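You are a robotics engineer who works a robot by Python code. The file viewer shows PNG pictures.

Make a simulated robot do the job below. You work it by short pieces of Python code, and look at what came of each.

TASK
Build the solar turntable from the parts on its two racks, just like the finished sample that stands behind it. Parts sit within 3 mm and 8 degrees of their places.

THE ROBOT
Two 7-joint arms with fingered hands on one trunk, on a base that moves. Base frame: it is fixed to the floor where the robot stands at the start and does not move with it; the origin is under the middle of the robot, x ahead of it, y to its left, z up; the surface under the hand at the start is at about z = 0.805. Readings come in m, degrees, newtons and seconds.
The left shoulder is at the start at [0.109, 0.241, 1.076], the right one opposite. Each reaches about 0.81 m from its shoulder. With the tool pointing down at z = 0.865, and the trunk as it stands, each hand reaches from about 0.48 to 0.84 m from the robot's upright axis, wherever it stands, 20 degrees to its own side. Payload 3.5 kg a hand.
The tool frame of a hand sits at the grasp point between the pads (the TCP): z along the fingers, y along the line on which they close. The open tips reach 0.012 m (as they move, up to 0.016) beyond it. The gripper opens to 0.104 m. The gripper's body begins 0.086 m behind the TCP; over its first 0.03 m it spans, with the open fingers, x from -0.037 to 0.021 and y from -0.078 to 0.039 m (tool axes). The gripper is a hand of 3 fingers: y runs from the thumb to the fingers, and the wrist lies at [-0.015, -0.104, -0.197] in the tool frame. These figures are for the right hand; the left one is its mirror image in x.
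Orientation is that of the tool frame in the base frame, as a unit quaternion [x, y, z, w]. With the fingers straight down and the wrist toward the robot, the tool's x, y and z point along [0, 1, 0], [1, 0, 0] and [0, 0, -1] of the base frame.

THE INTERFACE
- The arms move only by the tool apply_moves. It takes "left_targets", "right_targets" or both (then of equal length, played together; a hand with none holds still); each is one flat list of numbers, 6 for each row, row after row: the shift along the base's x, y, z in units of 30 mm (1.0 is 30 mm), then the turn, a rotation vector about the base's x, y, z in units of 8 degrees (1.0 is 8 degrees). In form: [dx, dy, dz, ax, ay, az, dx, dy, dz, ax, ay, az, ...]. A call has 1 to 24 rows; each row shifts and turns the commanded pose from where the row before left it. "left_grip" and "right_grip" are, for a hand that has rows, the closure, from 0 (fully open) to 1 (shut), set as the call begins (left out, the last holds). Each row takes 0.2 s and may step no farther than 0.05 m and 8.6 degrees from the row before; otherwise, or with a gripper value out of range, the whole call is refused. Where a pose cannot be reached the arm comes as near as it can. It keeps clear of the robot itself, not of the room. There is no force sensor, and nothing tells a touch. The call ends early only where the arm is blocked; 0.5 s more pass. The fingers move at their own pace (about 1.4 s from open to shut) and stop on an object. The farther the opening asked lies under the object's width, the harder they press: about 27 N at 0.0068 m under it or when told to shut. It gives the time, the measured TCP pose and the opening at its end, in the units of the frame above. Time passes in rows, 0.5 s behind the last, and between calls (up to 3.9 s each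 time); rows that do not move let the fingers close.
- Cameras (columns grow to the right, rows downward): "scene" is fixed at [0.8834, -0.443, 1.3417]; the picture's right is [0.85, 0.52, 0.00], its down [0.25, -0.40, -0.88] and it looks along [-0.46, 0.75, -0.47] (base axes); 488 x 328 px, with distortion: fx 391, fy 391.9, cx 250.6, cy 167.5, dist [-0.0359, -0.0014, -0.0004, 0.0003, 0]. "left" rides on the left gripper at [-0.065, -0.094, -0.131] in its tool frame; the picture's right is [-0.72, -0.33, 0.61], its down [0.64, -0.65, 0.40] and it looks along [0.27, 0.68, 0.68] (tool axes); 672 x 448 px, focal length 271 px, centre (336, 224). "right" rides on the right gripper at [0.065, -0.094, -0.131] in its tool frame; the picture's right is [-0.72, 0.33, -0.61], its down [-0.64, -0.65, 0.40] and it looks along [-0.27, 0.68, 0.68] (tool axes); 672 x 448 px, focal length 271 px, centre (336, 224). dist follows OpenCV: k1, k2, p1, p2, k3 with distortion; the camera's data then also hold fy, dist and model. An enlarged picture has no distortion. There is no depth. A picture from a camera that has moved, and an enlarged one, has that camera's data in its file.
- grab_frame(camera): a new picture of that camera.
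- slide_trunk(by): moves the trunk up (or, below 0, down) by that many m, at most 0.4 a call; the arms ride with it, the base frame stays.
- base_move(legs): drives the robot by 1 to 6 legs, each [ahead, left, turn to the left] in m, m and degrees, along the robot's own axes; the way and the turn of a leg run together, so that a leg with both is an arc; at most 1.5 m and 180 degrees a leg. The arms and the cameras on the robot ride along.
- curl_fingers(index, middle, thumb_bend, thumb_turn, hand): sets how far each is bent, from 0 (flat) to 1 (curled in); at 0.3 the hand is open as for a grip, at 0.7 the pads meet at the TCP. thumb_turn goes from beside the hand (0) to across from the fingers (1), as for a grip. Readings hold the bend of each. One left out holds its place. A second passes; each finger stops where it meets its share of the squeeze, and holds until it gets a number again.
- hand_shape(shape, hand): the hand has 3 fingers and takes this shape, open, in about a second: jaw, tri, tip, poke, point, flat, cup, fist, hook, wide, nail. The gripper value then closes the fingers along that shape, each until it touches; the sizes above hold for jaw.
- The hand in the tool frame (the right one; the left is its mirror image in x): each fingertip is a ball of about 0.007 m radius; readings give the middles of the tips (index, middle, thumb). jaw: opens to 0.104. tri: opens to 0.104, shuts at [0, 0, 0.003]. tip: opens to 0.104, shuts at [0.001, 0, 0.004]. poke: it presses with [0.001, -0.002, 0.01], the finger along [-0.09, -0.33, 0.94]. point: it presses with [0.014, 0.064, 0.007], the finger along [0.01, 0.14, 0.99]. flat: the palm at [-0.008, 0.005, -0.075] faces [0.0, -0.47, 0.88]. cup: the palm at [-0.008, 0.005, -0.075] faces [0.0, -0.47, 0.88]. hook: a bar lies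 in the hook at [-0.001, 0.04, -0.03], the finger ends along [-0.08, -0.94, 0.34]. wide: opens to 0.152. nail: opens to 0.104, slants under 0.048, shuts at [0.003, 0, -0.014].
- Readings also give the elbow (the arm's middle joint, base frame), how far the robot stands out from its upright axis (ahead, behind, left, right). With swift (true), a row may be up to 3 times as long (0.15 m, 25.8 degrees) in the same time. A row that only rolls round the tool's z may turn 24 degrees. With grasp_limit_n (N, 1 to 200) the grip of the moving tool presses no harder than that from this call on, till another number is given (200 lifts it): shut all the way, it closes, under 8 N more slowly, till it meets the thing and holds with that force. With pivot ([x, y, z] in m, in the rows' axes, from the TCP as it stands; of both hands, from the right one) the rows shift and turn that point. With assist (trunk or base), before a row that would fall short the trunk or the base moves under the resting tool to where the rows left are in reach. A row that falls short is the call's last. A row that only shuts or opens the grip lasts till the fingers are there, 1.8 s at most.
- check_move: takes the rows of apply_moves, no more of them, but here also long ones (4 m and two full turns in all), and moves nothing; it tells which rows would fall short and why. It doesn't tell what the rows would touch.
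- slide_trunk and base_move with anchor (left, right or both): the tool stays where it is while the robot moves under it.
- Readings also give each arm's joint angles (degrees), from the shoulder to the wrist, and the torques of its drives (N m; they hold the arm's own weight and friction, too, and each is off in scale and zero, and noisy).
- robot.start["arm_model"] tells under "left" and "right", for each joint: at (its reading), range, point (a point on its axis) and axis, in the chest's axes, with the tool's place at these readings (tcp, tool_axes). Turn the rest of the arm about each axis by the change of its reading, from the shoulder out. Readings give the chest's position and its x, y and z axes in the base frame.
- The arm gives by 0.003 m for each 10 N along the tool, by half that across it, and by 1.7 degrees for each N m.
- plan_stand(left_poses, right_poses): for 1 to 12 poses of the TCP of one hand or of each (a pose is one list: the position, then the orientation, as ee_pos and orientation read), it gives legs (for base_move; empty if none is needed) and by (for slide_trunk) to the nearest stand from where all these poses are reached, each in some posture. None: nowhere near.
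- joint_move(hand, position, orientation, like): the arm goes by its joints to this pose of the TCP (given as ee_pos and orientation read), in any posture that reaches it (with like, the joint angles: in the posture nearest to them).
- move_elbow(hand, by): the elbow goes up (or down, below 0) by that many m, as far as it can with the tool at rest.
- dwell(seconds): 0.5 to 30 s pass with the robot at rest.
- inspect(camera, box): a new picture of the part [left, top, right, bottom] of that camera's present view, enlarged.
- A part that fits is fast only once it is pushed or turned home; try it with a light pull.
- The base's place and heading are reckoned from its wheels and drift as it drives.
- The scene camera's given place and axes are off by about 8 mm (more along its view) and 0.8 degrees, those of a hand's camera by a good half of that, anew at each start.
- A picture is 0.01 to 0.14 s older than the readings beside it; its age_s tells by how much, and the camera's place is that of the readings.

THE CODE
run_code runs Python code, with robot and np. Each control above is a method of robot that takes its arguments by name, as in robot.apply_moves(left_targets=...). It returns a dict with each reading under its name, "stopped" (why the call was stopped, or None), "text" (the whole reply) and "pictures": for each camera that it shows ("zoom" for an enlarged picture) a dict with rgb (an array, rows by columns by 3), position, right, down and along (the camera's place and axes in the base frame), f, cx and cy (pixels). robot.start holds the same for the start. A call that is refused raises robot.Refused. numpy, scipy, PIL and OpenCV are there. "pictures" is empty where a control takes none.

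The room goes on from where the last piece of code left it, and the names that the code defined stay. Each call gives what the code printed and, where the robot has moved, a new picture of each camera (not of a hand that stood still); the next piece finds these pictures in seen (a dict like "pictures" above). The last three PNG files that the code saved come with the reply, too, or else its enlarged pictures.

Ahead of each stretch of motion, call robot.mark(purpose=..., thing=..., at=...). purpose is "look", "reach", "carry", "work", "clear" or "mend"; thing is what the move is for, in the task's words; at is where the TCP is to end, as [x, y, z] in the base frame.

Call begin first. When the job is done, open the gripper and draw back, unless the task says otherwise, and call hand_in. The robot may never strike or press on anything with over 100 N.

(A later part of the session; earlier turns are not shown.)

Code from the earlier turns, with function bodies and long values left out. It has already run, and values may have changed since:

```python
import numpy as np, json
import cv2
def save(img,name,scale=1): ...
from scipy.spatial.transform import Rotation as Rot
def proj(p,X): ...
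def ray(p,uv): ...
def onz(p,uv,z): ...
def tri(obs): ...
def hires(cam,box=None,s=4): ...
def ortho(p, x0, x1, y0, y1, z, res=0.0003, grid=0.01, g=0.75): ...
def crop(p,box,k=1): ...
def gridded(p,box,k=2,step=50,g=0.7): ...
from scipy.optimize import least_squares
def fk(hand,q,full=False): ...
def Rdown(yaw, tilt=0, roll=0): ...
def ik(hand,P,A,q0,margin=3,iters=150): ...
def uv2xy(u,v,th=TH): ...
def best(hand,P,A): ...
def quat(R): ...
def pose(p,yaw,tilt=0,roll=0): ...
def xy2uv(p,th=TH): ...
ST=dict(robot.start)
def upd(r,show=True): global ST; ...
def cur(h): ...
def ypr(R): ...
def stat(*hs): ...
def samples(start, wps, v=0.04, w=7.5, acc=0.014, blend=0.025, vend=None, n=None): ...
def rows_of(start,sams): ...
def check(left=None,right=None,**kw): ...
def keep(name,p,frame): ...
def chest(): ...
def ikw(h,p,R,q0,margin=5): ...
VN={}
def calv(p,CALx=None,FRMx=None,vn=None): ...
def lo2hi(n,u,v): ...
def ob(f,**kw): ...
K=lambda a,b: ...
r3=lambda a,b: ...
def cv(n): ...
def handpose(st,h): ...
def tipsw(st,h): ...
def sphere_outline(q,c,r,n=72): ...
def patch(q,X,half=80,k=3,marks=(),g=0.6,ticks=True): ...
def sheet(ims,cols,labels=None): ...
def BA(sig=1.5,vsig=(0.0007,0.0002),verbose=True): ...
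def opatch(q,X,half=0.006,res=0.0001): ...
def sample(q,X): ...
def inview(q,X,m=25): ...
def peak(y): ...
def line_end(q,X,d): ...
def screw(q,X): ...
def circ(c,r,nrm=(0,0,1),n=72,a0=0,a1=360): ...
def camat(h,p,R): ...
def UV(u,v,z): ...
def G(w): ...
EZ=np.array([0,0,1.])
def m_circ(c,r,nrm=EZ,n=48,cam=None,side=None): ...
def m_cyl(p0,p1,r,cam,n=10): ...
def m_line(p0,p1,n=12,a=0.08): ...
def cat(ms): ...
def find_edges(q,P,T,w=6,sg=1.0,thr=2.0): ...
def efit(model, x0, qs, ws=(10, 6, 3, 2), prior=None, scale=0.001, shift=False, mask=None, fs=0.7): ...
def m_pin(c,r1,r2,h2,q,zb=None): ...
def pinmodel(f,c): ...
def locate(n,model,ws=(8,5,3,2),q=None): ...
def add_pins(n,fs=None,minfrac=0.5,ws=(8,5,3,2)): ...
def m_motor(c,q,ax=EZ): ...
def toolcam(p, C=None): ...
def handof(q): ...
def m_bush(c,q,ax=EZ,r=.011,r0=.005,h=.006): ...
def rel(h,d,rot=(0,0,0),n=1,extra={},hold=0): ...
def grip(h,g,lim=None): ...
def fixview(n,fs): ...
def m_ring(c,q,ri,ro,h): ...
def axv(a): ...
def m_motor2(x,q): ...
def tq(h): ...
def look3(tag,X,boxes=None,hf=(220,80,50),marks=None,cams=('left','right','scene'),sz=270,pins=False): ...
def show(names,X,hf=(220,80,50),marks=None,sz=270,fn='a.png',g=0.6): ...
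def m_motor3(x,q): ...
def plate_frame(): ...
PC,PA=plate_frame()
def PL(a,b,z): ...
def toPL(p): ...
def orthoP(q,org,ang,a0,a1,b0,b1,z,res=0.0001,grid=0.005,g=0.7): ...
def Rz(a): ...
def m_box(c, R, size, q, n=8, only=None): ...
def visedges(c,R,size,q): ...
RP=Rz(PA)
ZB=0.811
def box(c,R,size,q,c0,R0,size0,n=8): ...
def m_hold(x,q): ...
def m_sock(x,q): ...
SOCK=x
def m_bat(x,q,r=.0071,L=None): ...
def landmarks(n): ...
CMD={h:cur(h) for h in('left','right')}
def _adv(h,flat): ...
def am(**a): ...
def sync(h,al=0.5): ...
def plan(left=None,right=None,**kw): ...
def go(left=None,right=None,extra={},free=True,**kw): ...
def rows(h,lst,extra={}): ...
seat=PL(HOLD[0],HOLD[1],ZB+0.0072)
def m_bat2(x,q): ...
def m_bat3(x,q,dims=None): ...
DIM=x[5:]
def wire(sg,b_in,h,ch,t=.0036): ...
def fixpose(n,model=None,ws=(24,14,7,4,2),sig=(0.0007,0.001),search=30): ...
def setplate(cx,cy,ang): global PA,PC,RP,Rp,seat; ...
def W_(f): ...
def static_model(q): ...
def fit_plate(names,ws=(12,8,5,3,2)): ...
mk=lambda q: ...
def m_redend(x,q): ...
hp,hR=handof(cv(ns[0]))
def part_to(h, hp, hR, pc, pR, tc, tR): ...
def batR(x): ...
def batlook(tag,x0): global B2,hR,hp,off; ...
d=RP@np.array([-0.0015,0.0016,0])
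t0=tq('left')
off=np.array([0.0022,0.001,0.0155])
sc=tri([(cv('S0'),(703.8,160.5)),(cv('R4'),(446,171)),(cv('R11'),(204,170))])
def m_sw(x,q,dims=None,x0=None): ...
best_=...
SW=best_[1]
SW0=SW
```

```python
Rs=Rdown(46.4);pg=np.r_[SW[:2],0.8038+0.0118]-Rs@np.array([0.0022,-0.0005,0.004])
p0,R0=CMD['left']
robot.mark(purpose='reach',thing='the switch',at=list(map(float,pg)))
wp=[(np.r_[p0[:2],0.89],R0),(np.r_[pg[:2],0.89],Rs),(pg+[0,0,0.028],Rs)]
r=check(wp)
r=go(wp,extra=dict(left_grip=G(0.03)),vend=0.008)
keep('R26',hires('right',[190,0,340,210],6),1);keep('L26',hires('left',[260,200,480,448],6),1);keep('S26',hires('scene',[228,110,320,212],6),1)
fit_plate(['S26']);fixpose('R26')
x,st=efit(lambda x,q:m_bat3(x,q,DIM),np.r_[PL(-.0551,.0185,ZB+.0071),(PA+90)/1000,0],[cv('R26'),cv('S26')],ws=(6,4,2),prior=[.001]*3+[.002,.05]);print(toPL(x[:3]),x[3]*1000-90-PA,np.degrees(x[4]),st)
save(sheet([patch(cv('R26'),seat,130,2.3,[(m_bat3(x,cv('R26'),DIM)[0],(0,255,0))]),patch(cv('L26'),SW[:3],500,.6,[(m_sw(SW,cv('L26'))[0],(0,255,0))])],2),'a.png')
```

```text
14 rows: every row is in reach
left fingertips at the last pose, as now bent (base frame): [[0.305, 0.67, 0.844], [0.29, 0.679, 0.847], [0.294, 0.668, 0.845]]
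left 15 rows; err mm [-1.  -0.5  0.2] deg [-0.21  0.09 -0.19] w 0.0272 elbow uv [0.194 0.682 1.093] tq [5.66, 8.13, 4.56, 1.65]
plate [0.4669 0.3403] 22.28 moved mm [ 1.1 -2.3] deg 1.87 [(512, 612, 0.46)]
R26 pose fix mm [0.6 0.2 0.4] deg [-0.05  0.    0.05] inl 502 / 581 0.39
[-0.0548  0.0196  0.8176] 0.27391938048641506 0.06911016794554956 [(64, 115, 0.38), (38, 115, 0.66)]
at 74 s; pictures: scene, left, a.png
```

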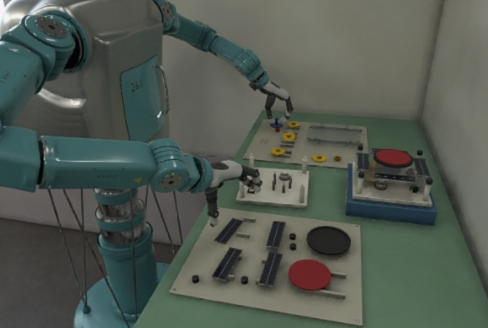

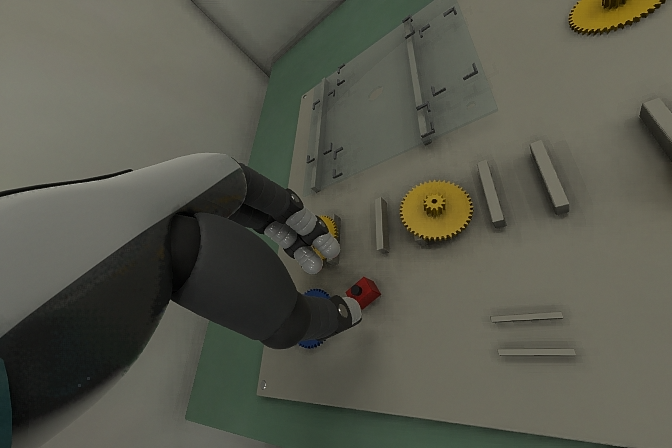

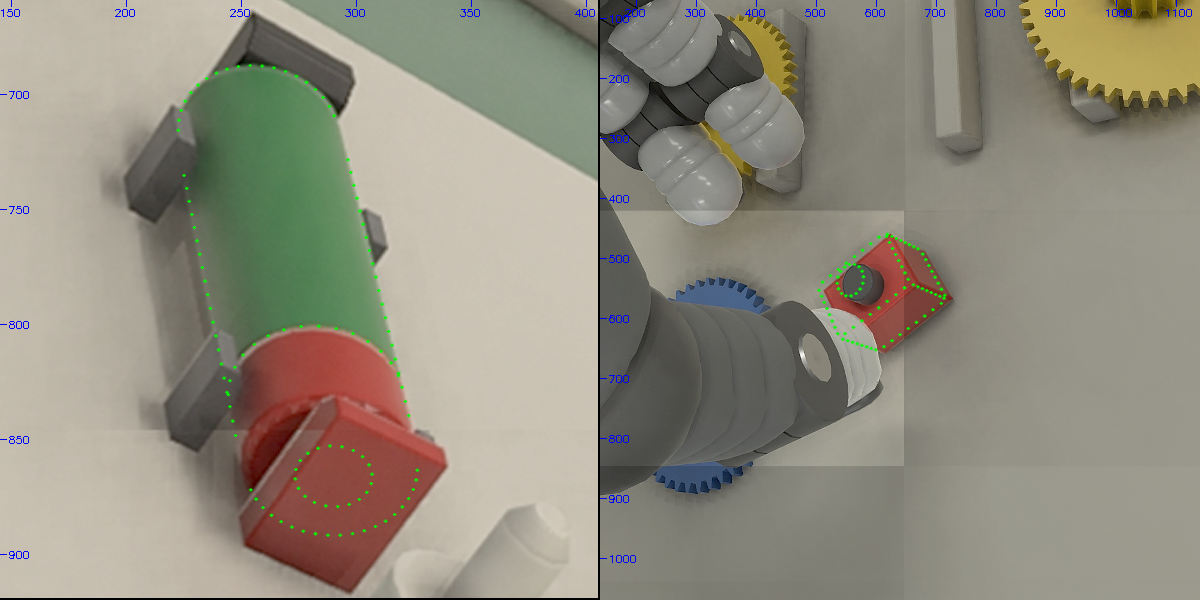

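```python
keep('L26w',hires('left',[250,0,672,400],5),1)
fixpose('L26',model=lambda q:m_sw(SW,q));hp,hR=handof(cv('L26'));print(hp-CMD['left'][0],hp-cur('left')[0]);VN['L26w']=VN['L26']
w=(CMD['left'][0]+pg-hp,CMD['left'][1])
r=go([w],acc=0.006,vend=0.004,free=False)
ns=look3('27',SW[:3],cams=('left',));fixpose('L27',model=lambda q:m_sw(SW,q));hp,hR=handof(cv('L27'));print(hp-pg)
T=np.array(ST['left_fingertips'])@hR.T+hp;print(((T-SW[:3])@Rz(46.4)*1000).round(1))
show(ns,SW[:3]+[0,0,.01],hf=(220,),marks=lambda q:[(m_sw(SW,q)[0],(0,255,0))])
```

```text
L26 pose fix mm [0.  0.5 1.3] deg [ 0.    0.01 -0.01] inl 52 / 74 0.48
[0.0001 0.0002 0.0012] [0.0007 0.0005 0.0011]
left 4 rows; err mm [ 0.6  0.1 -0.2] deg [-0.13  0.05 -0.12] w 0.0272 elbow uv [0.192 0.678 1.077] tq [5.87, 8.33, 4.41, 2.24]
L27 pose fix mm [-1.3  0.   1.1] deg [ 0.    0.01 -0.01] inl 42 / 70 0.4
[ 0.0002 -0.0003  0.    ]
[[ 23.1  -8.4  11.2]
 [ 22.6   9.   11. ]
 [-22.9  -2.4  12.9]]
at 75 s; pictures: scene, left, a.png
```

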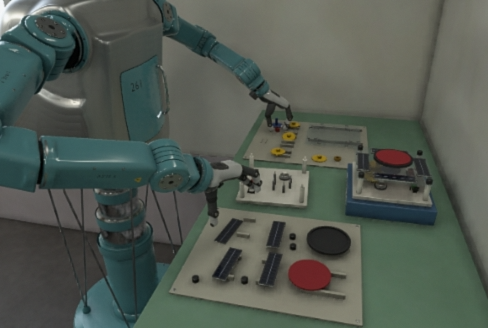

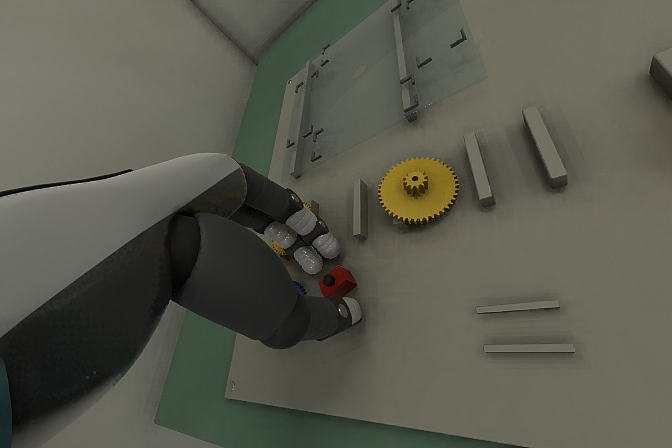

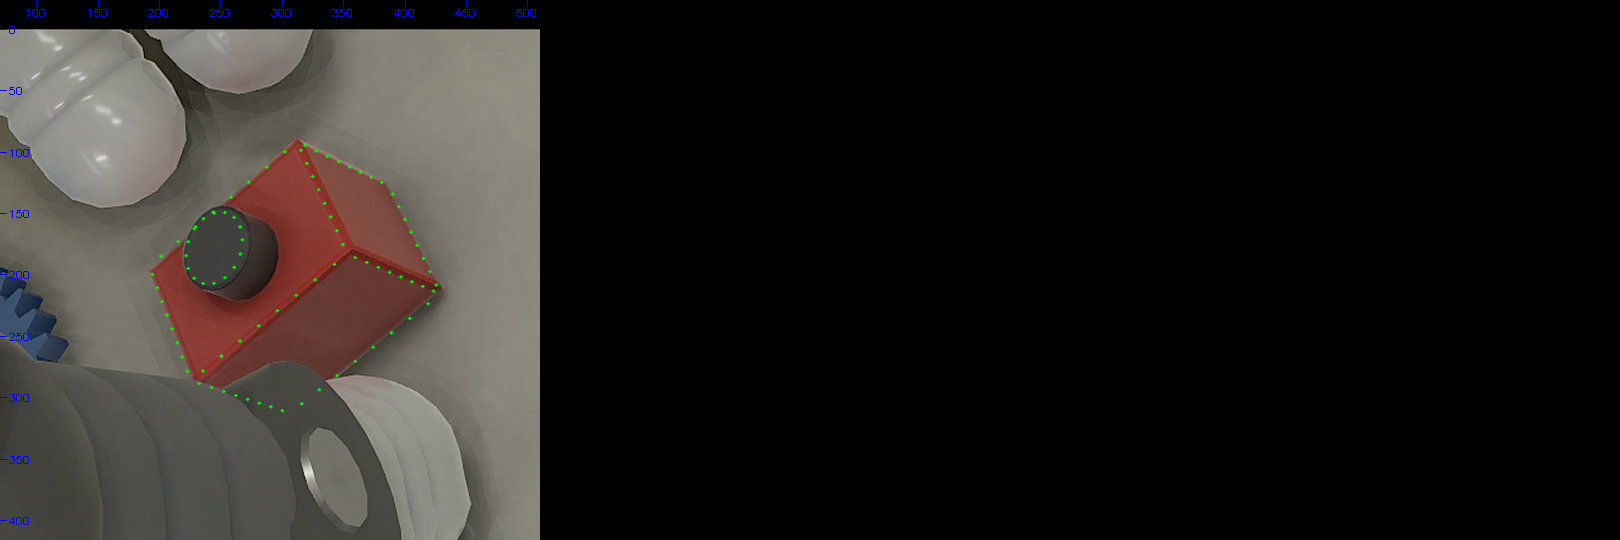

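```python
rv=-Rz(46.4)[:,1]*3.0
r=rows('left',[(0,0,-0.0005,*rv),(0,0,0),(0,0,0),(0,0,0)],extra=dict(left_grip=1.0,grasp_limit_n=12));stat('left')
ns=look3('28',SW[:3],cams=('left','right'));hp,hR=handof(cv('L28'))
show(ns,SW[:3]+[0,0,.01],hf=(220,70),marks=lambda q:[(m_sw(SW,q)[0],(0,255,0))])
```

```text
left p [0.299  0.6731 0.8186] yaw/tilt/roll [46.31  3.04  0.11] w 0.0072 jaw elbow [-0.0461, 0.6991, 1.075] q [16.4, 68.0, -38.6, 123.2, 15.2, -71.2, 83.0]
   tips [[-0.0063, 0.0107, 0.0038], [0.0106, 0.0121, 0.0043], [0.0001, -0.0097, 0.0031]] bend [0.66, 0.66, 0.68, 1.0]
at 76 s; pictures: scene, left, a.png
```

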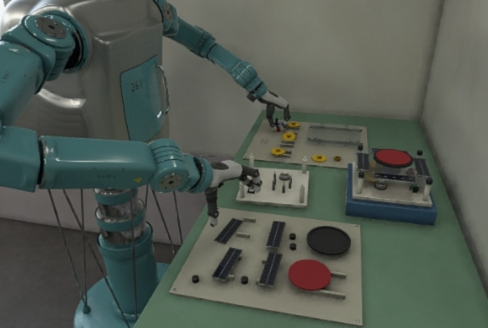

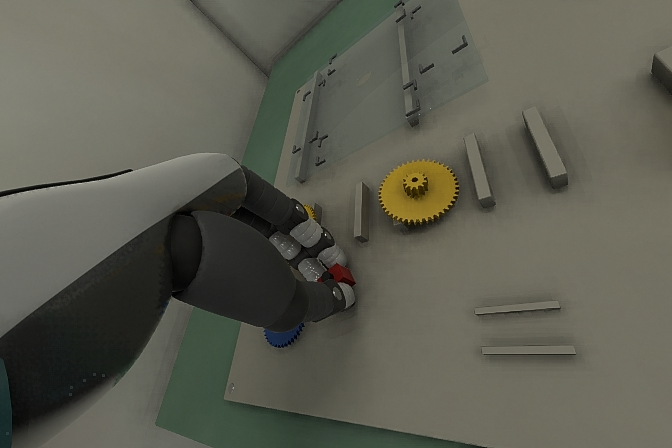

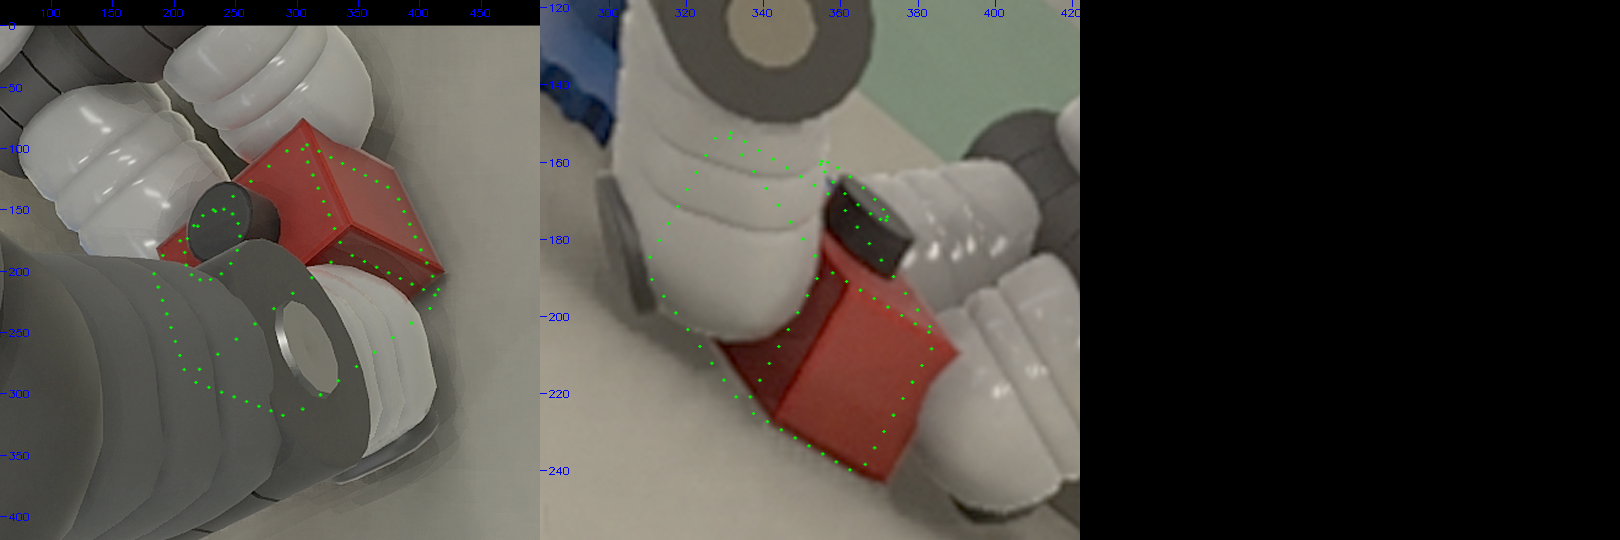

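```python
def RR(x): return Rz(x[0]*1000)@Rot.from_rotvec([x[1],x[2],0]).as_matrix()
SWD=(.012,.018,.0138)
def m_sw2(x,q):
    c=x[:3];R=RR(x[3:6]);return cat([box(c,R,SWD,q,SWc,SWR,SWD,10),m_circ(c+R[:,2]*(SWD[2]+.0036),.0034,R[:,2],16)])
SWc=SW[:3]+Rz(46.4)@[.002,0,0];SWR=Rz(43)
x,st=efit(m_sw2,np.r_[SWc,.043,0,0],[cv(n) for n in ns],ws=(12,8,5,3,2),prior=[.002,.002,.001,.003,.03,.03]);print(x,st)
pc,pR=x[:3],RR(x[3:6]);offp,offR=hR.T@(pc-hp),hR.T@pR
tc=PL(SOCK[0],SOCK[1],ZB+0.0051+0.005)
w1=part_to('left',hp,hR,pc,pR,tc,RP);p0,R0=CMD['left']
robot.mark(purpose='carry',thing='the switch to its socket',at=list(map(float,w1[0]-[0,0,0.010])))
wp=[(np.r_[p0[:2],0.897],R0),(np.r_[w1[0][:2],0.897],w1[1]),w1]
r=check(wp,acc=0.01,vend=0.006,blend=0.03)
r=go(wp,acc=0.01,vend=0.006,blend=0.03,free=False)
def swlook(tag):
    global hp,hR,SWc,SWR,pc,pR,offp,offR
    X=PL(SOCK[0],SOCK[1],ZB+.01)
    ns=look3(tag,X,boxes={'left':(120,120),'right':(75,70)},cams=('left','right'))
    keep('S'+tag,hires('scene',[228,145,320,212],6),1);fit_plate(['S'+tag])
    fixpose(ns[0]);fixpose(ns[1]);hp,hR=handof(cv(ns[0]));SWc,SWR=hp+hR@offp,hR@offR
    e=Rot.from_matrix(SWR).as_euler('ZYX')
    x,st=efit(m_sw2,np.r_[SWc,np.degrees(e[0])/1000,e[2],e[1]],[cv(n) for n in ns+['S'+tag]],ws=(12,8,5,3,2),prior=[.002]*3+[.003,.05,.05]);pc,pR=x[:3],RR(x[3:6]);offp,offR=hR.T@(pc-hp),hR.T@pR
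    print('hand',toPL(hp),'cmd',toPL(CMD['left'][0]),'sw',toPL(x[:3]),'yaw',x[3]*1000-PA,'tilt',np.degrees(x[4:]),st,tq('left'))
    show(ns+['S'+tag],X,hf=(250,110,60),marks=lambda q:[(m_sw2(x,q)[0],(0,255,0)),(m_sock(SOCK,q)[0],(255,0,0))],sz=270)
swlook('29')
```

```text
[0.2975 0.6746 0.8046 0.0413 0.0298 0.0088] [(42, 106, 0.64), (57, 106, 0.53)]
18 rows: every row is in reach
left fingertips at the last pose, as now bent (base frame): [[0.445, 0.279, 0.832], [0.438, 0.294, 0.831], [0.422, 0.274, 0.831]]
left 18 rows; err mm [0.3 1.7 0.2] deg [ 0.1  -0.19  0.1 ] w 0.0075 elbow uv [0.33  0.398 0.96 ] tq [8.87, -3.97, 2.64, 3.84]
plate [0.4669 0.3405] 22.25 moved mm [ 1.  -2.2] deg 1.84 [(474, 612, 0.45)]
L29 pose fix mm [-0.9 -0.6 -0.8] deg [-0.15 -0.03 -0.01] inl 185 / 295 0.39
R29 pose fix mm [0.4 0.2 0.1] deg [-0.01 -0.    0.02] inl 360 / 444 0.34
hand [-0.0556 -0.0429  0.8352] cmd [-0.056  -0.0434  0.8344] sw [-0.0545 -0.0422  0.8224] yaw -1.726885253527879 tilt [-1.6873 -4.05  ] [(33, 106, 0.61), (28, 106, 0.66), (47, 106, 0.67)] [ 8.87 -3.97  2.64  3.84 -0.61  0.26  0.04]
at 80 s; pictures: scene, left, a.png
```

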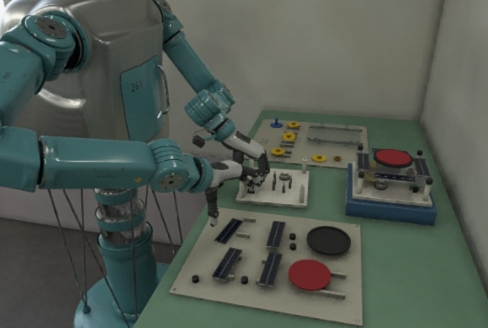

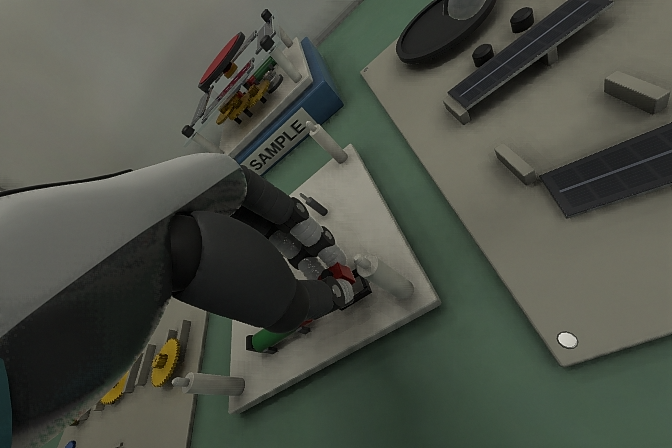

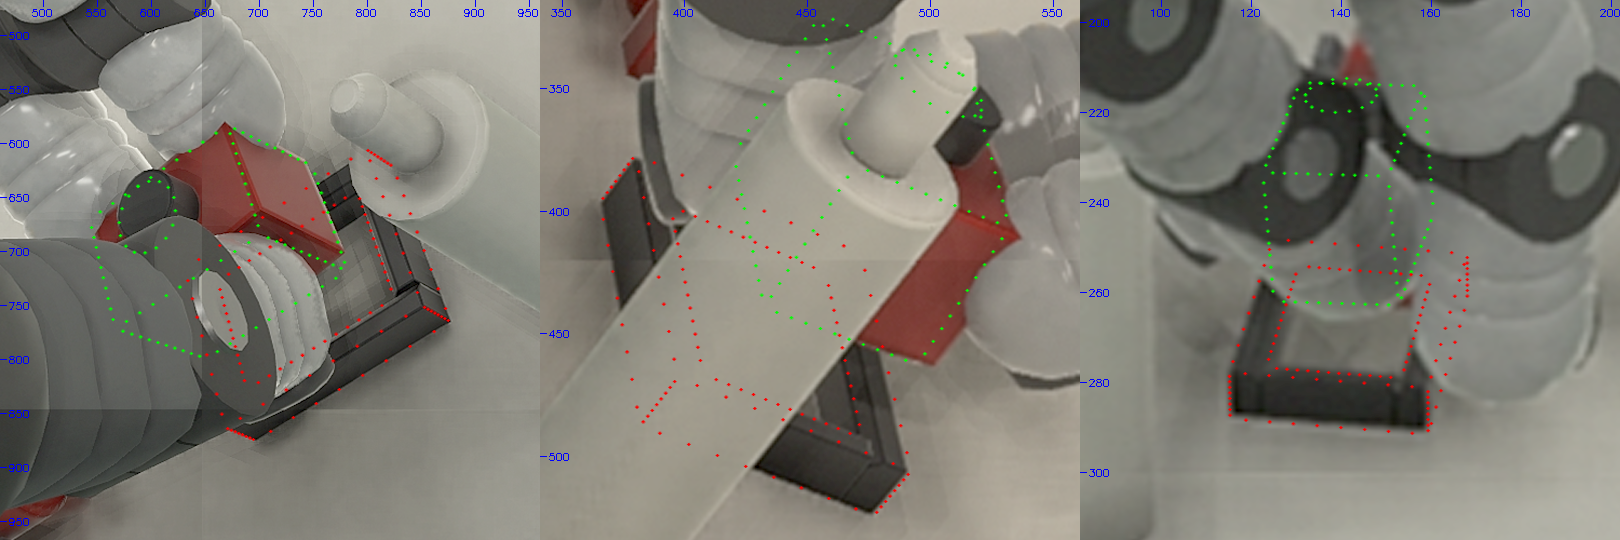

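```python
def pfit(obs,x0,prior):
    def res(x):
        R=RR(x[3:6]);return np.r_[np.concatenate([proj(cv(n),x[:3]+R@np.array(l))-uv for n,l,uv in obs])/1.2,(x-x0)/prior]
    s_=least_squares(res,x0,x_scale=1e-3,loss='soft_l1');return s_.x,(s_.fun[:-6]*1.2).reshape(-1,2).round(1)
h_=.014
obs=[('L29',(.006,-.009,h_),(669,580)),('R29',(.006,-.009,h_),(537,410)),('L29',(-.006,-.009,h_),(704,656)),('L29',(.006,-.009,0),(744,616)),('R29',(.006,-.009,0),(502,463)),('L29',(-.006,-.009,0),(779,700)),('L29',(.006,.009,h_),(547,683)),('L29',(0,0,.018),(594,657))]
x,r=pfit(obs,np.r_[pc,PA/1000,0,0],[.003]*3+[.005,.05,.05]);print(toPL(x[:3]),x[3]*1000-PA,np.degrees(x[4:]),r.tolist())
SWD=(.012,.018,.014)
def redmask(q,P):
    uv=proj(q,P);I=q['rgb'].astype(float);red=((I[...,0]-I[...,1])>0.35*I[...,0]).astype(np.uint8);red=cv2.dilate(red,np.ones((7,7),np.uint8))
    return red[np.clip(uv[:,1].astype(int),0,red.shape[0]-1),np.clip(uv[:,0].astype(int),0,red.shape[1]-1)]
SWc,SWR=x[:3],RR(x[3:]);xs=x
ims=[patch(cv(n),x[:3]+[0,0,.007],hf,350/hf,[(m_sw2(x,cv(n))[0],(0,255,0))]) for n,hf in(('L29',140),('R29',80))];save(sheet(ims,2),'a.png')
```

```text
[-0.0549 -0.0427  0.8223] 8.460805947778631 [-1.8091 -0.0199] [[-6.3, -8.0], [3.6, -0.1], [0.0, 1.0], [0.0, 1.0], [-3.7, 1.4], [8.4, -0.2], [-3.6, -0.7], [0.7, 0.7]]
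at 80 s; pictures: a.png
```

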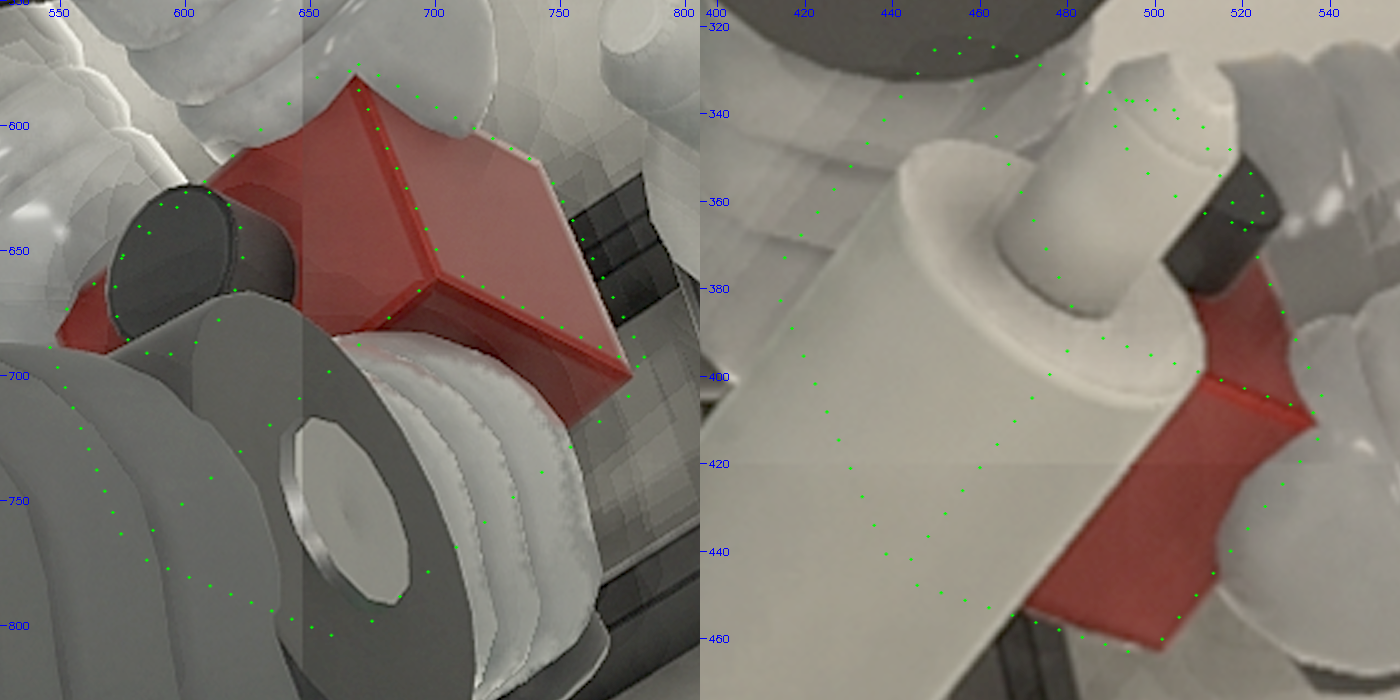

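```python
x27,st=efit(m_sw,SW,[cv(n) for n in('S0','R4','R11','L27','L26')],ws=(6,4,3,2));print(x27,st)
a_,b_,z0,z1=x27[4]/2-.0001,x27[5]/2-.0001,.0001,x27[6]-.0001
obs=[('L29',(a_,-b_,z1),(668.5,580)),('R29',(a_,-b_,z1),(536.5,410.5)),('L29',(-a_,-b_,z1),(701,661)),('L29',(a_,-b_,z0),(742,614)),('R29',(a_,-b_,z0),(502,463)),('L29',(-a_,-b_,z0),(779,700)),('L29',(a_,b_,z1),(548,683)),('L29',(0,0,x27[6]+x27[7]),(595,656))]
x,r=pfit(obs,np.r_[pc,PA/1000,0,0],[.003]*3+[.005,.05,.05]);print(toPL(x[:3]),x[3]*1000-PA,np.degrees(x[4:]),r.tolist())
SWD=tuple(x27[4:7]);SWc,SWR=x[:3],RR(x[3:])
x,st=efit(m_sw2,x,[cv(n) for n in('L29','R29')],ws=(5,3,2),mask=redmask,prior=[.002]*3+[.005,.05,.05]);print(toPL(x[:3]),x[3]*1000-PA,np.degrees(x[4:]),st)
ims=[patch(cv(n),x[:3]+[0,0,.007],hf,350/hf,[(m_sw2(x,cv(n))[0],(0,255,0))]) for n,hf in(('L29',140),('R29',80))];save(sheet(ims,2),'a.png');xs=x
print(ypr(hR),hR.T@(x[:3]-hp),ST['left_fingertips'])
```

```text
[0.2961 0.6744 0.8043 0.047  0.012  0.0177 0.0134 0.0041] [(78, 88, 0.46), (80, 88, 0.52), (79, 88, 0.42), (50, 88, 0.51), (56, 88, 0.53)]
[-0.0544 -0.0426  0.8223] 6.697032415229685 [-2.8486 -0.2983] [[-5.2, -4.7], [2.3, 0.3], [0.7, 0.5], [-0.5, 1.9], [-2.4, 0.2], [2.9, -0.2], [0.0, -3.5], [-0.4, 2.6]]
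[-0.0541 -0.0424  0.8225] 4.963037903442363 [-1.8837 -0.5368] [(40, 106, 0.42), (18, 106, 0.61)]
[27.3453  3.5422 -1.8018] [0.0008 0.0008 0.0128] [[-0.0063, 0.0107, 0.0038], [0.0113, 0.0112, 0.0044], [-0.001, -0.01, 0.0034]]
at 80 s; pictures: a.png
```

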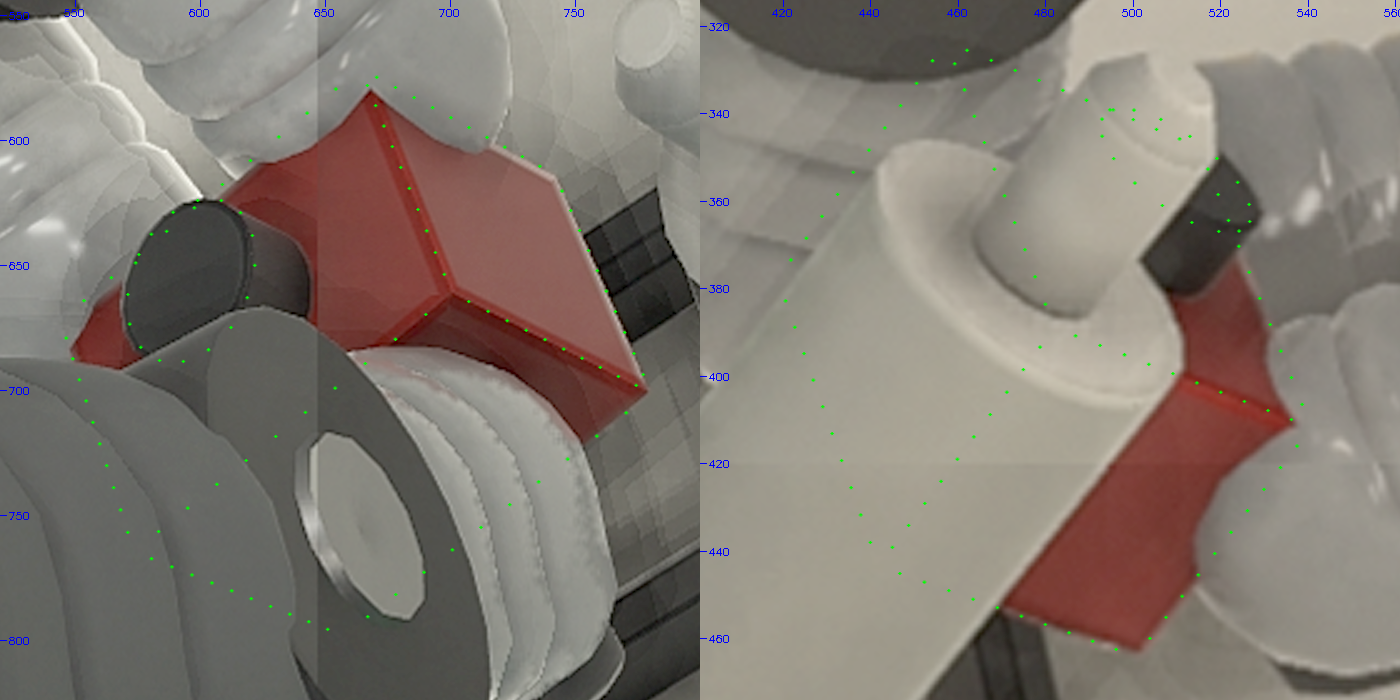

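```python
pc,pR=xs[:3],RR(xs[3:]);offp,offR=hR.T@(pc-hp),hR.T@pR
w1=part_to('left',hp,hR,pc,pR,PL(SOCK[0],SOCK[1],0.8172),RP)
r=go([w1],acc=0.004,vend=0.002,w=4,free=False)
def swlook(tag):
    global hp,hR,SWc,SWR,pc,pR,offp,offR
    X=PL(SOCK[0],SOCK[1],ZB+.008)
    ns=look3(tag,X,boxes={'left':(120,120),'right':(75,70)},cams=('left','right'))
    keep('S'+tag,hires('scene',[228,145,320,212],6),1);fit_plate(['S'+tag])
    fixpose(ns[0]);fixpose(ns[1]);hp,hR=handof(cv(ns[0]));SWc,SWR=hp+hR@offp,hR@offR
    e=Rot.from_matrix(SWR).as_euler('ZYX')
    x,st=efit(m_sw2,np.r_[SWc,np.degrees(e[0])/1000,e[2],e[1]],[cv(n) for n in ns],ws=(6,4,3,2),mask=redmask,prior=[.001]*3+[.002,.03,.03]);pc,pR=x[:3],RR(x[3:6]);offp,offR=hR.T@(pc-hp),hR.T@pR
    print('hand',toPL(hp),'cmd',toPL(CMD['left'][0]),'sw',toPL(x[:3]),'yaw',x[3]*1000-PA,'tilt',np.degrees(x[4:]),st,tq('left'))
    show(ns,X,hf=(170,90),marks=lambda q:[(m_sw2(x,q)[0],(0,255,0)),(m_sock(SOCK,q)[0],(255,0,0))],sz=270)
swlook('30')
```

```text
left 8 rows; err mm [ 0.2 -0.7  1.5] deg [-0.2  -0.22  0.26] w 0.0075 elbow uv [0.33  0.401 0.964] tq [9.24, -3.53, 2.91, 3.86]
plate [0.4669 0.3404] 22.26 moved mm [ 1.  -2.2] deg 1.85 [(467, 612, 0.46)]
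L30 pose fix mm [ 0.2 -1.3 -0.2] deg [-0.04  0.    0.31] inl 151 / 246 0.49
R30 pose fix mm [ 0.3  0.3 -0. ] deg [-0.   -0.01  0.02] inl 336 / 435 0.37
hand [-0.0573 -0.0435  0.8292] cmd [-0.0569 -0.0434  0.8291] sw [-0.0557 -0.0423  0.8163] yaw 0.6706064113477623 tilt [ 0.9563 -0.7989] [(40, 106, 0.31), (9, 106, 0.48)] [ 9.24 -3.53  2.91  3.86 -0.5   0.22  0.  ]
at 82 s; pictures: scene, left, a.png
```

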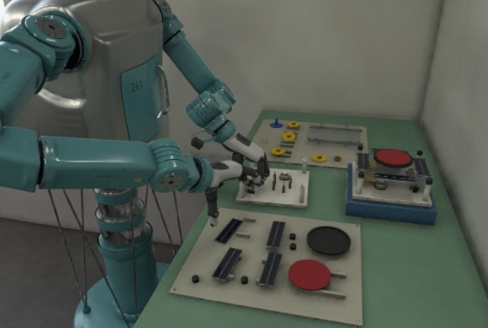

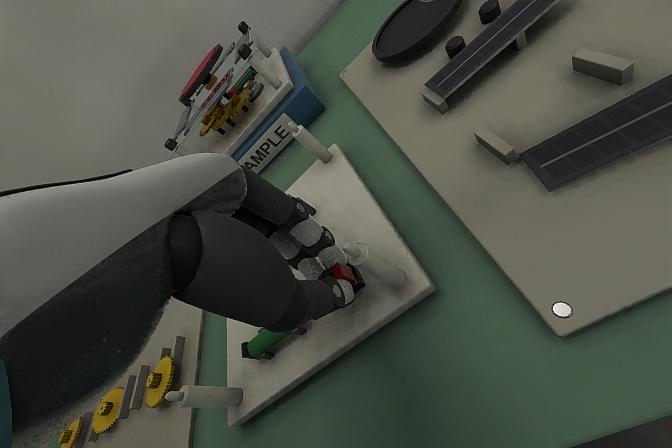

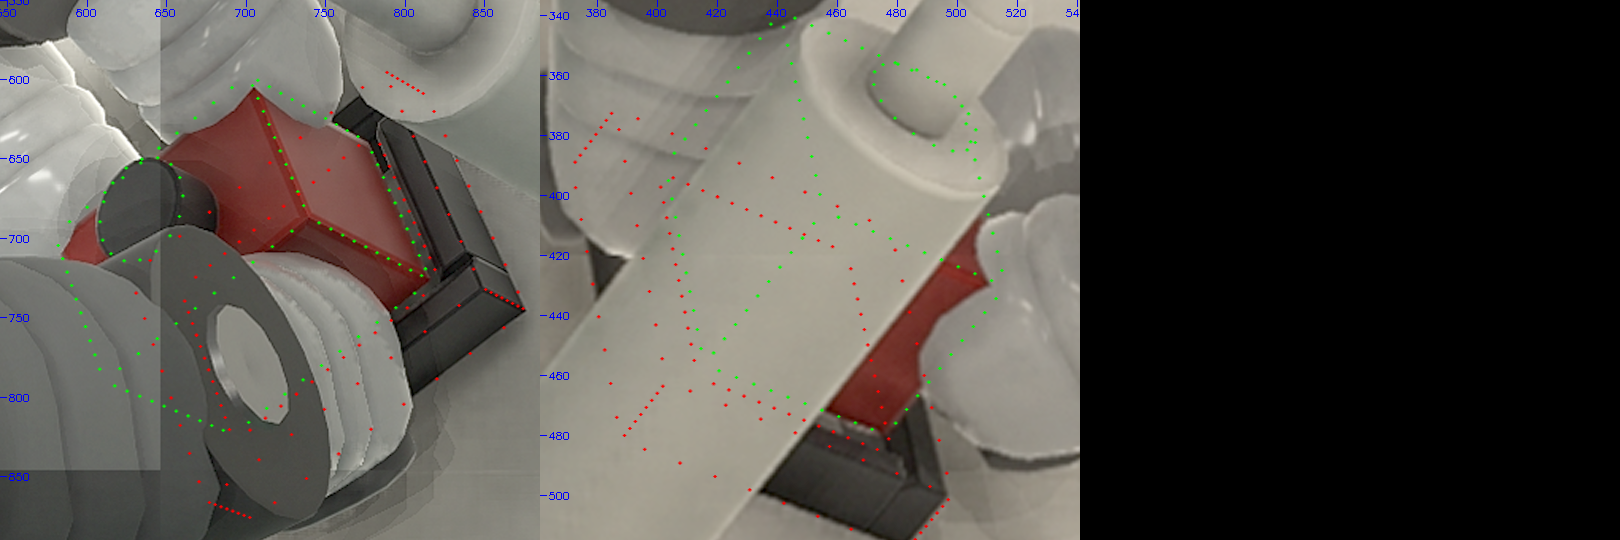

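```python
robot.mark(purpose='work',thing='press the switch home in its socket',at=list(map(float,hp-[0,0,0.0053])))
d=RP@np.array([0.0005,0.0002,0])
r=rows('left',[(d[0],d[1],-0.001),(0,0,-0.0015),(0,0,-0.002),(0,0,-0.002),(0,0,-0.002)]);stat('left')
swlook('31')
```

```text
left p [0.432  0.2786 0.8263] yaw/tilt/roll [22.52  3.28 -0.16] w 0.0087 jaw elbow [0.1844, 0.4871, 0.963] q [44.7, 4.6, -74.8, 103.2, -2.4, -99.9, 77.0]
   tips [[-0.0059, 0.0096, 0.0032], [0.0111, 0.0107, 0.0023], [-0.0003, -0.01, 0.0022]] bend [0.69, 0.69, 0.68, 1.0]
plate [0.4668 0.3405] 22.24 moved mm [ 1.  -2.1] deg 1.83 [(479, 612, 0.46)]
L31 pose fix mm [0.2 0.4 0.6] deg [-0.12 -0.06  0.24] inl 129 / 212 0.47
R31 pose fix mm [0.3 0.5 0.1] deg [-0.01 -0.01  0.  ] inl 317 / 410 0.37
hand [-0.056  -0.0439  0.8262] cmd [-0.0564 -0.0433  0.8206] sw [-0.0547 -0.0427  0.8141] yaw -1.0287444153466865 tilt [ 2.8448 -3.0869] [(32, 106, 0.47), (6, 106, 0.35)] [ 5.12 -2.34  1.06  1.71  0.82  0.11  0.04]
at 83 s; pictures: scene, left, a.png
```

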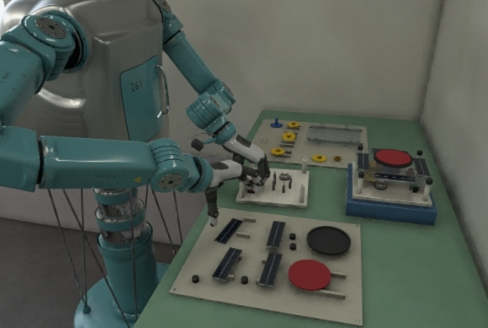

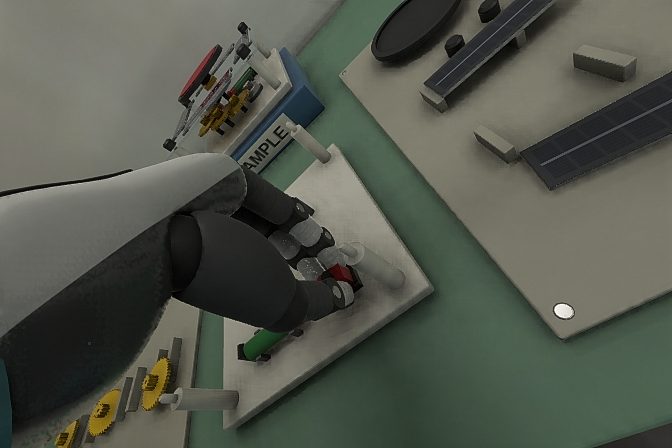

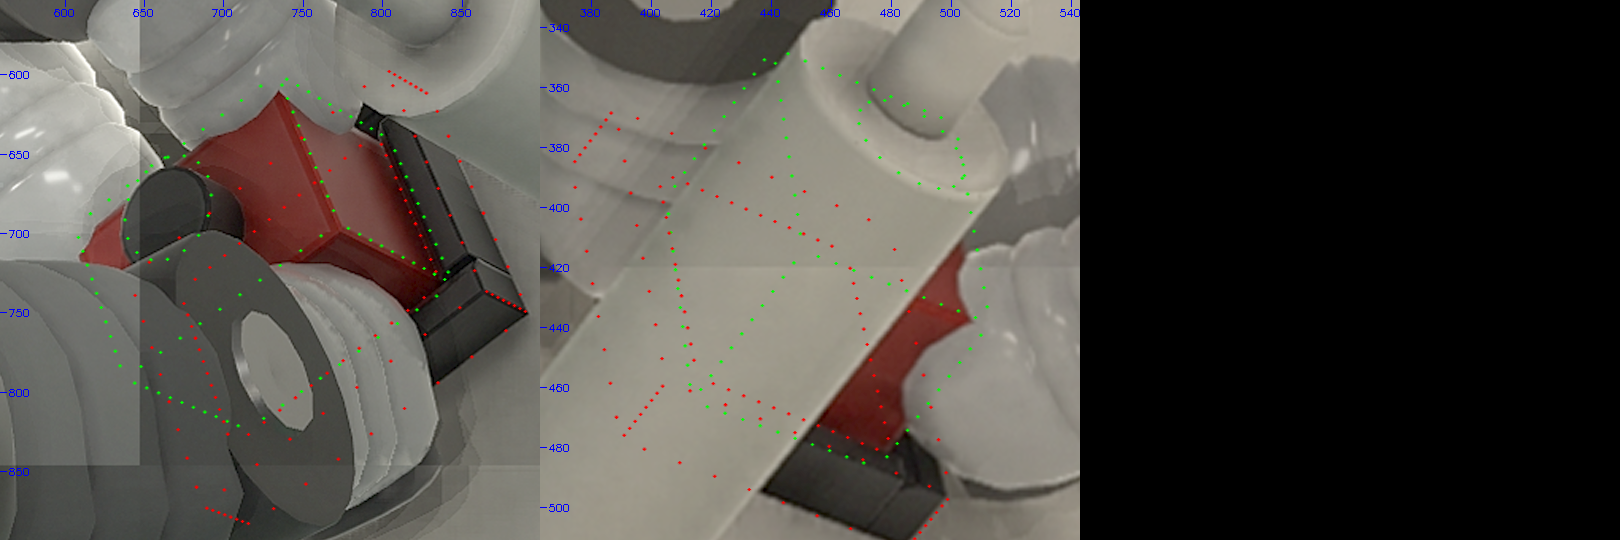

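```python
rows('left',[(0,0,0.005),(0,0,0.003),(0,0,0.003)],extra=dict(left_grip=G(0.018)))
stat('left')
r=rows('left',[(0,0,0),(0,0,0),(0,0,-0.002),(0,0,-0.002),(0,0,-0.002),(0,0,-0.001)],extra=dict(left_grip=1.0,grasp_limit_n=18));stat('left')
offp=offp+np.array([0,0,0.004])
swlook('32')
SWc,SWR=PL(SOCK[0],SOCK[1],ZB+.0005),RP;xs=np.r_[SWc,PA/1000,0,0]
show(['L32','R32'],SWc+[0,0,.008],hf=(170,90),marks=lambda q:[(m_sw2(xs,q)[0],(0,255,0))],sz=270)
```

```text
left p [0.4317 0.2783 0.8319] yaw/tilt/roll [22.36  3.05 -0.03] w 0.0168 jaw elbow [0.1897, 0.4858, 0.9629] q [45.1, 4.3, -74.3, 103.9, -1.8, -101.1, 76.5]
   tips [[-0.0055, 0.0151, 0.0046], [0.0116, 0.0152, 0.0035], [-0.0003, -0.0159, 0.0027]] bend [0.65, 0.65, 0.65, 1.0]
left p [0.432  0.2781 0.8306] yaw/tilt/roll [22.43  3.11 -0.12] w 0.0077 jaw elbow [0.1868, 0.4868, 0.9599] q [44.8, 4.6, -74.4, 103.8, -2.2, -100.5, 76.7]
   tips [[-0.0057, 0.0096, 0.0043], [0.0104, 0.0116, 0.0034], [0.0003, -0.0113, 0.0028]] bend [0.68, 0.67, 0.67, 1.0]
plate [0.4668 0.3405] 22.24 moved mm [ 1.  -2.1] deg 1.83 [(481, 612, 0.46)]
L32 pose fix mm [-1.5  0.6  0.6] deg [-0.02  0.01  0.01] inl 138 / 225 0.42
R32 pose fix mm [0.3 0.4 0.1] deg [-0.01 -0.    0.  ] inl 329 / 420 0.34
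hand [-0.0565 -0.0443  0.8302] cmd [-0.0564 -0.0433  0.8246] sw [-0.0553 -0.0436  0.8155] yaw -4.102905266541317 tilt [ 2.7011 -5.9073] [(20, 106, 0.45), (6, 106, 0.51)] [ 5.82 -1.26  1.29  1.3   0.51 -0.23 -0.08]
at 86 s; pictures: scene, left, a.png
```

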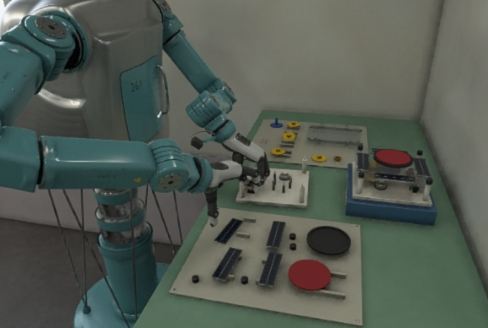

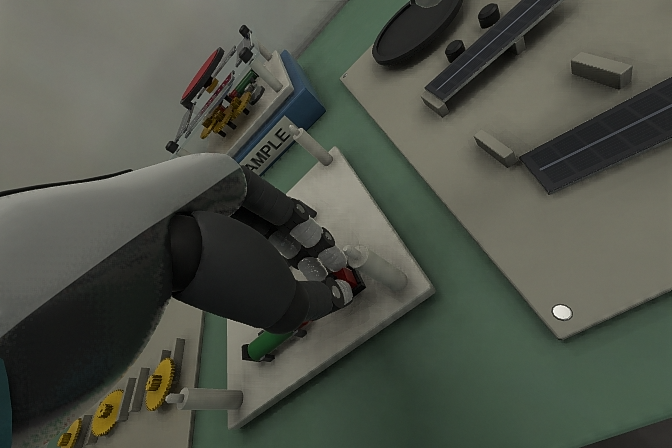

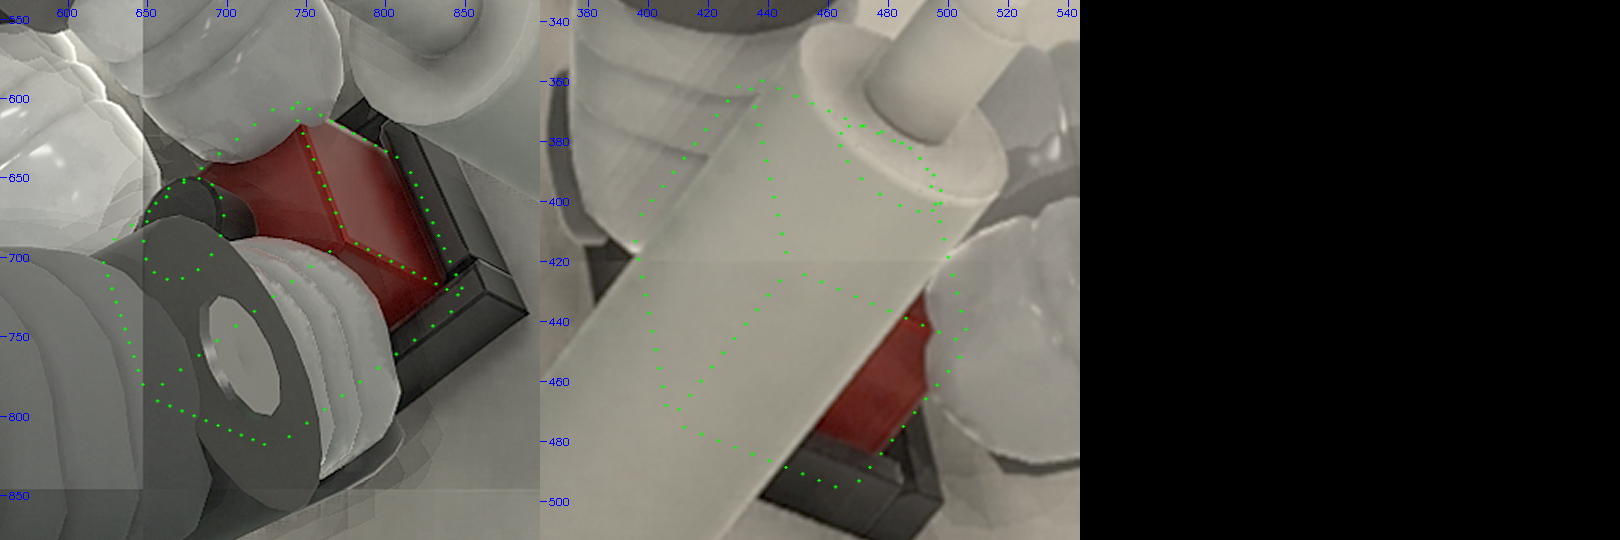

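```python
gA=np.array([0.5057,0.5508,0.8038]);Rg=Rdown(8)
p0,R0=CMD['left']
robot.mark(purpose='clear',thing='the switch',at=[float(p0[0]),float(p0[1]),0.885])
rows('left',[(0,0,0.005),(0,0,0.002)],extra=dict(left_grip=G(0.022)))
robot.mark(purpose='reach',thing='the first yellow gear',at=list(map(float,gA+[0,0,0.01])))
r=go([(np.r_[p0[:2],0.89],R0),(np.r_[gA[:2],0.89],Rg),(gA+[0,0,0.045],Rg)],vend=0.008)
r=upd(robot.hand_shape(shape='nail',hand='left'));stat('left')
keep('R33',hires('right',[190,60,400,210],6),1);keep('L33',hires('left',[260,190,480,448],6),1);keep('S33',hires('scene',[228,110,345,212],6),1)
fit_plate(['S33']);fixpose('R33')
def m_swtop(x,q):
    c=x[:3];R=RR(x[3:6]);sx,sy,sz=SWD;cs=[c+R@np.array([a*sx/2,b*sy/2,sz]) for a,b in((1,1),(1,-1),(-1,-1),(-1,1))]
    return cat([m_line(cs[i],cs[(i+1)%4],10) for i in range(4)]+[m_line(k_,k_-R[:,2]*.007,5) for k_ in cs]+[m_circ(c+R[:,2]*(sz+.0036),.0034,R[:,2],16)])
save(sheet([patch(cv('R33'),SWc+[0,0,.008],100,2.7,[(m_swtop(xs,cv('R33'))[0],(0,255,0))]),patch(cv('S33'),gA+[0,0,.04],170,1.6),patch(cv('R33'),gA+[0,0,.04],200,1.35)],3),'a.png')
```

```text
left 13 rows; err mm [ 0.7 -1.1  0.1] deg [-0.03 -0.73  0.03] w 0.0217 elbow uv [0.334 0.559 1.026] tq [12.35, 2.5, 4.58, 2.6]
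left p [0.5067 0.5497 0.8487] yaw/tilt/roll [ 8.03  0.72 -0.13] w 0.0966 nail elbow [0.1334, 0.6375, 1.0262] q [51.3, 35.6, -51.8, 93.3, 33.6, -65.6, 34.8]
   tips [[0.0002, 0.0581, 0.0018], [0.0089, -0.0046, -0.0437], [-0.0009, -0.0593, 0.0025]] bend [0.32, 0.91, 0.3, 0.97]
plate [0.4669 0.3403] 22.28 moved mm [ 1.1 -2.3] deg 1.87 [(517, 612, 0.46)]
R33 pose fix mm [0.6 0.1 0.3] deg [-0.02  0.    0.05] inl 509 / 604 0.4
at 93 s; pictures: scene, left, a.png
```

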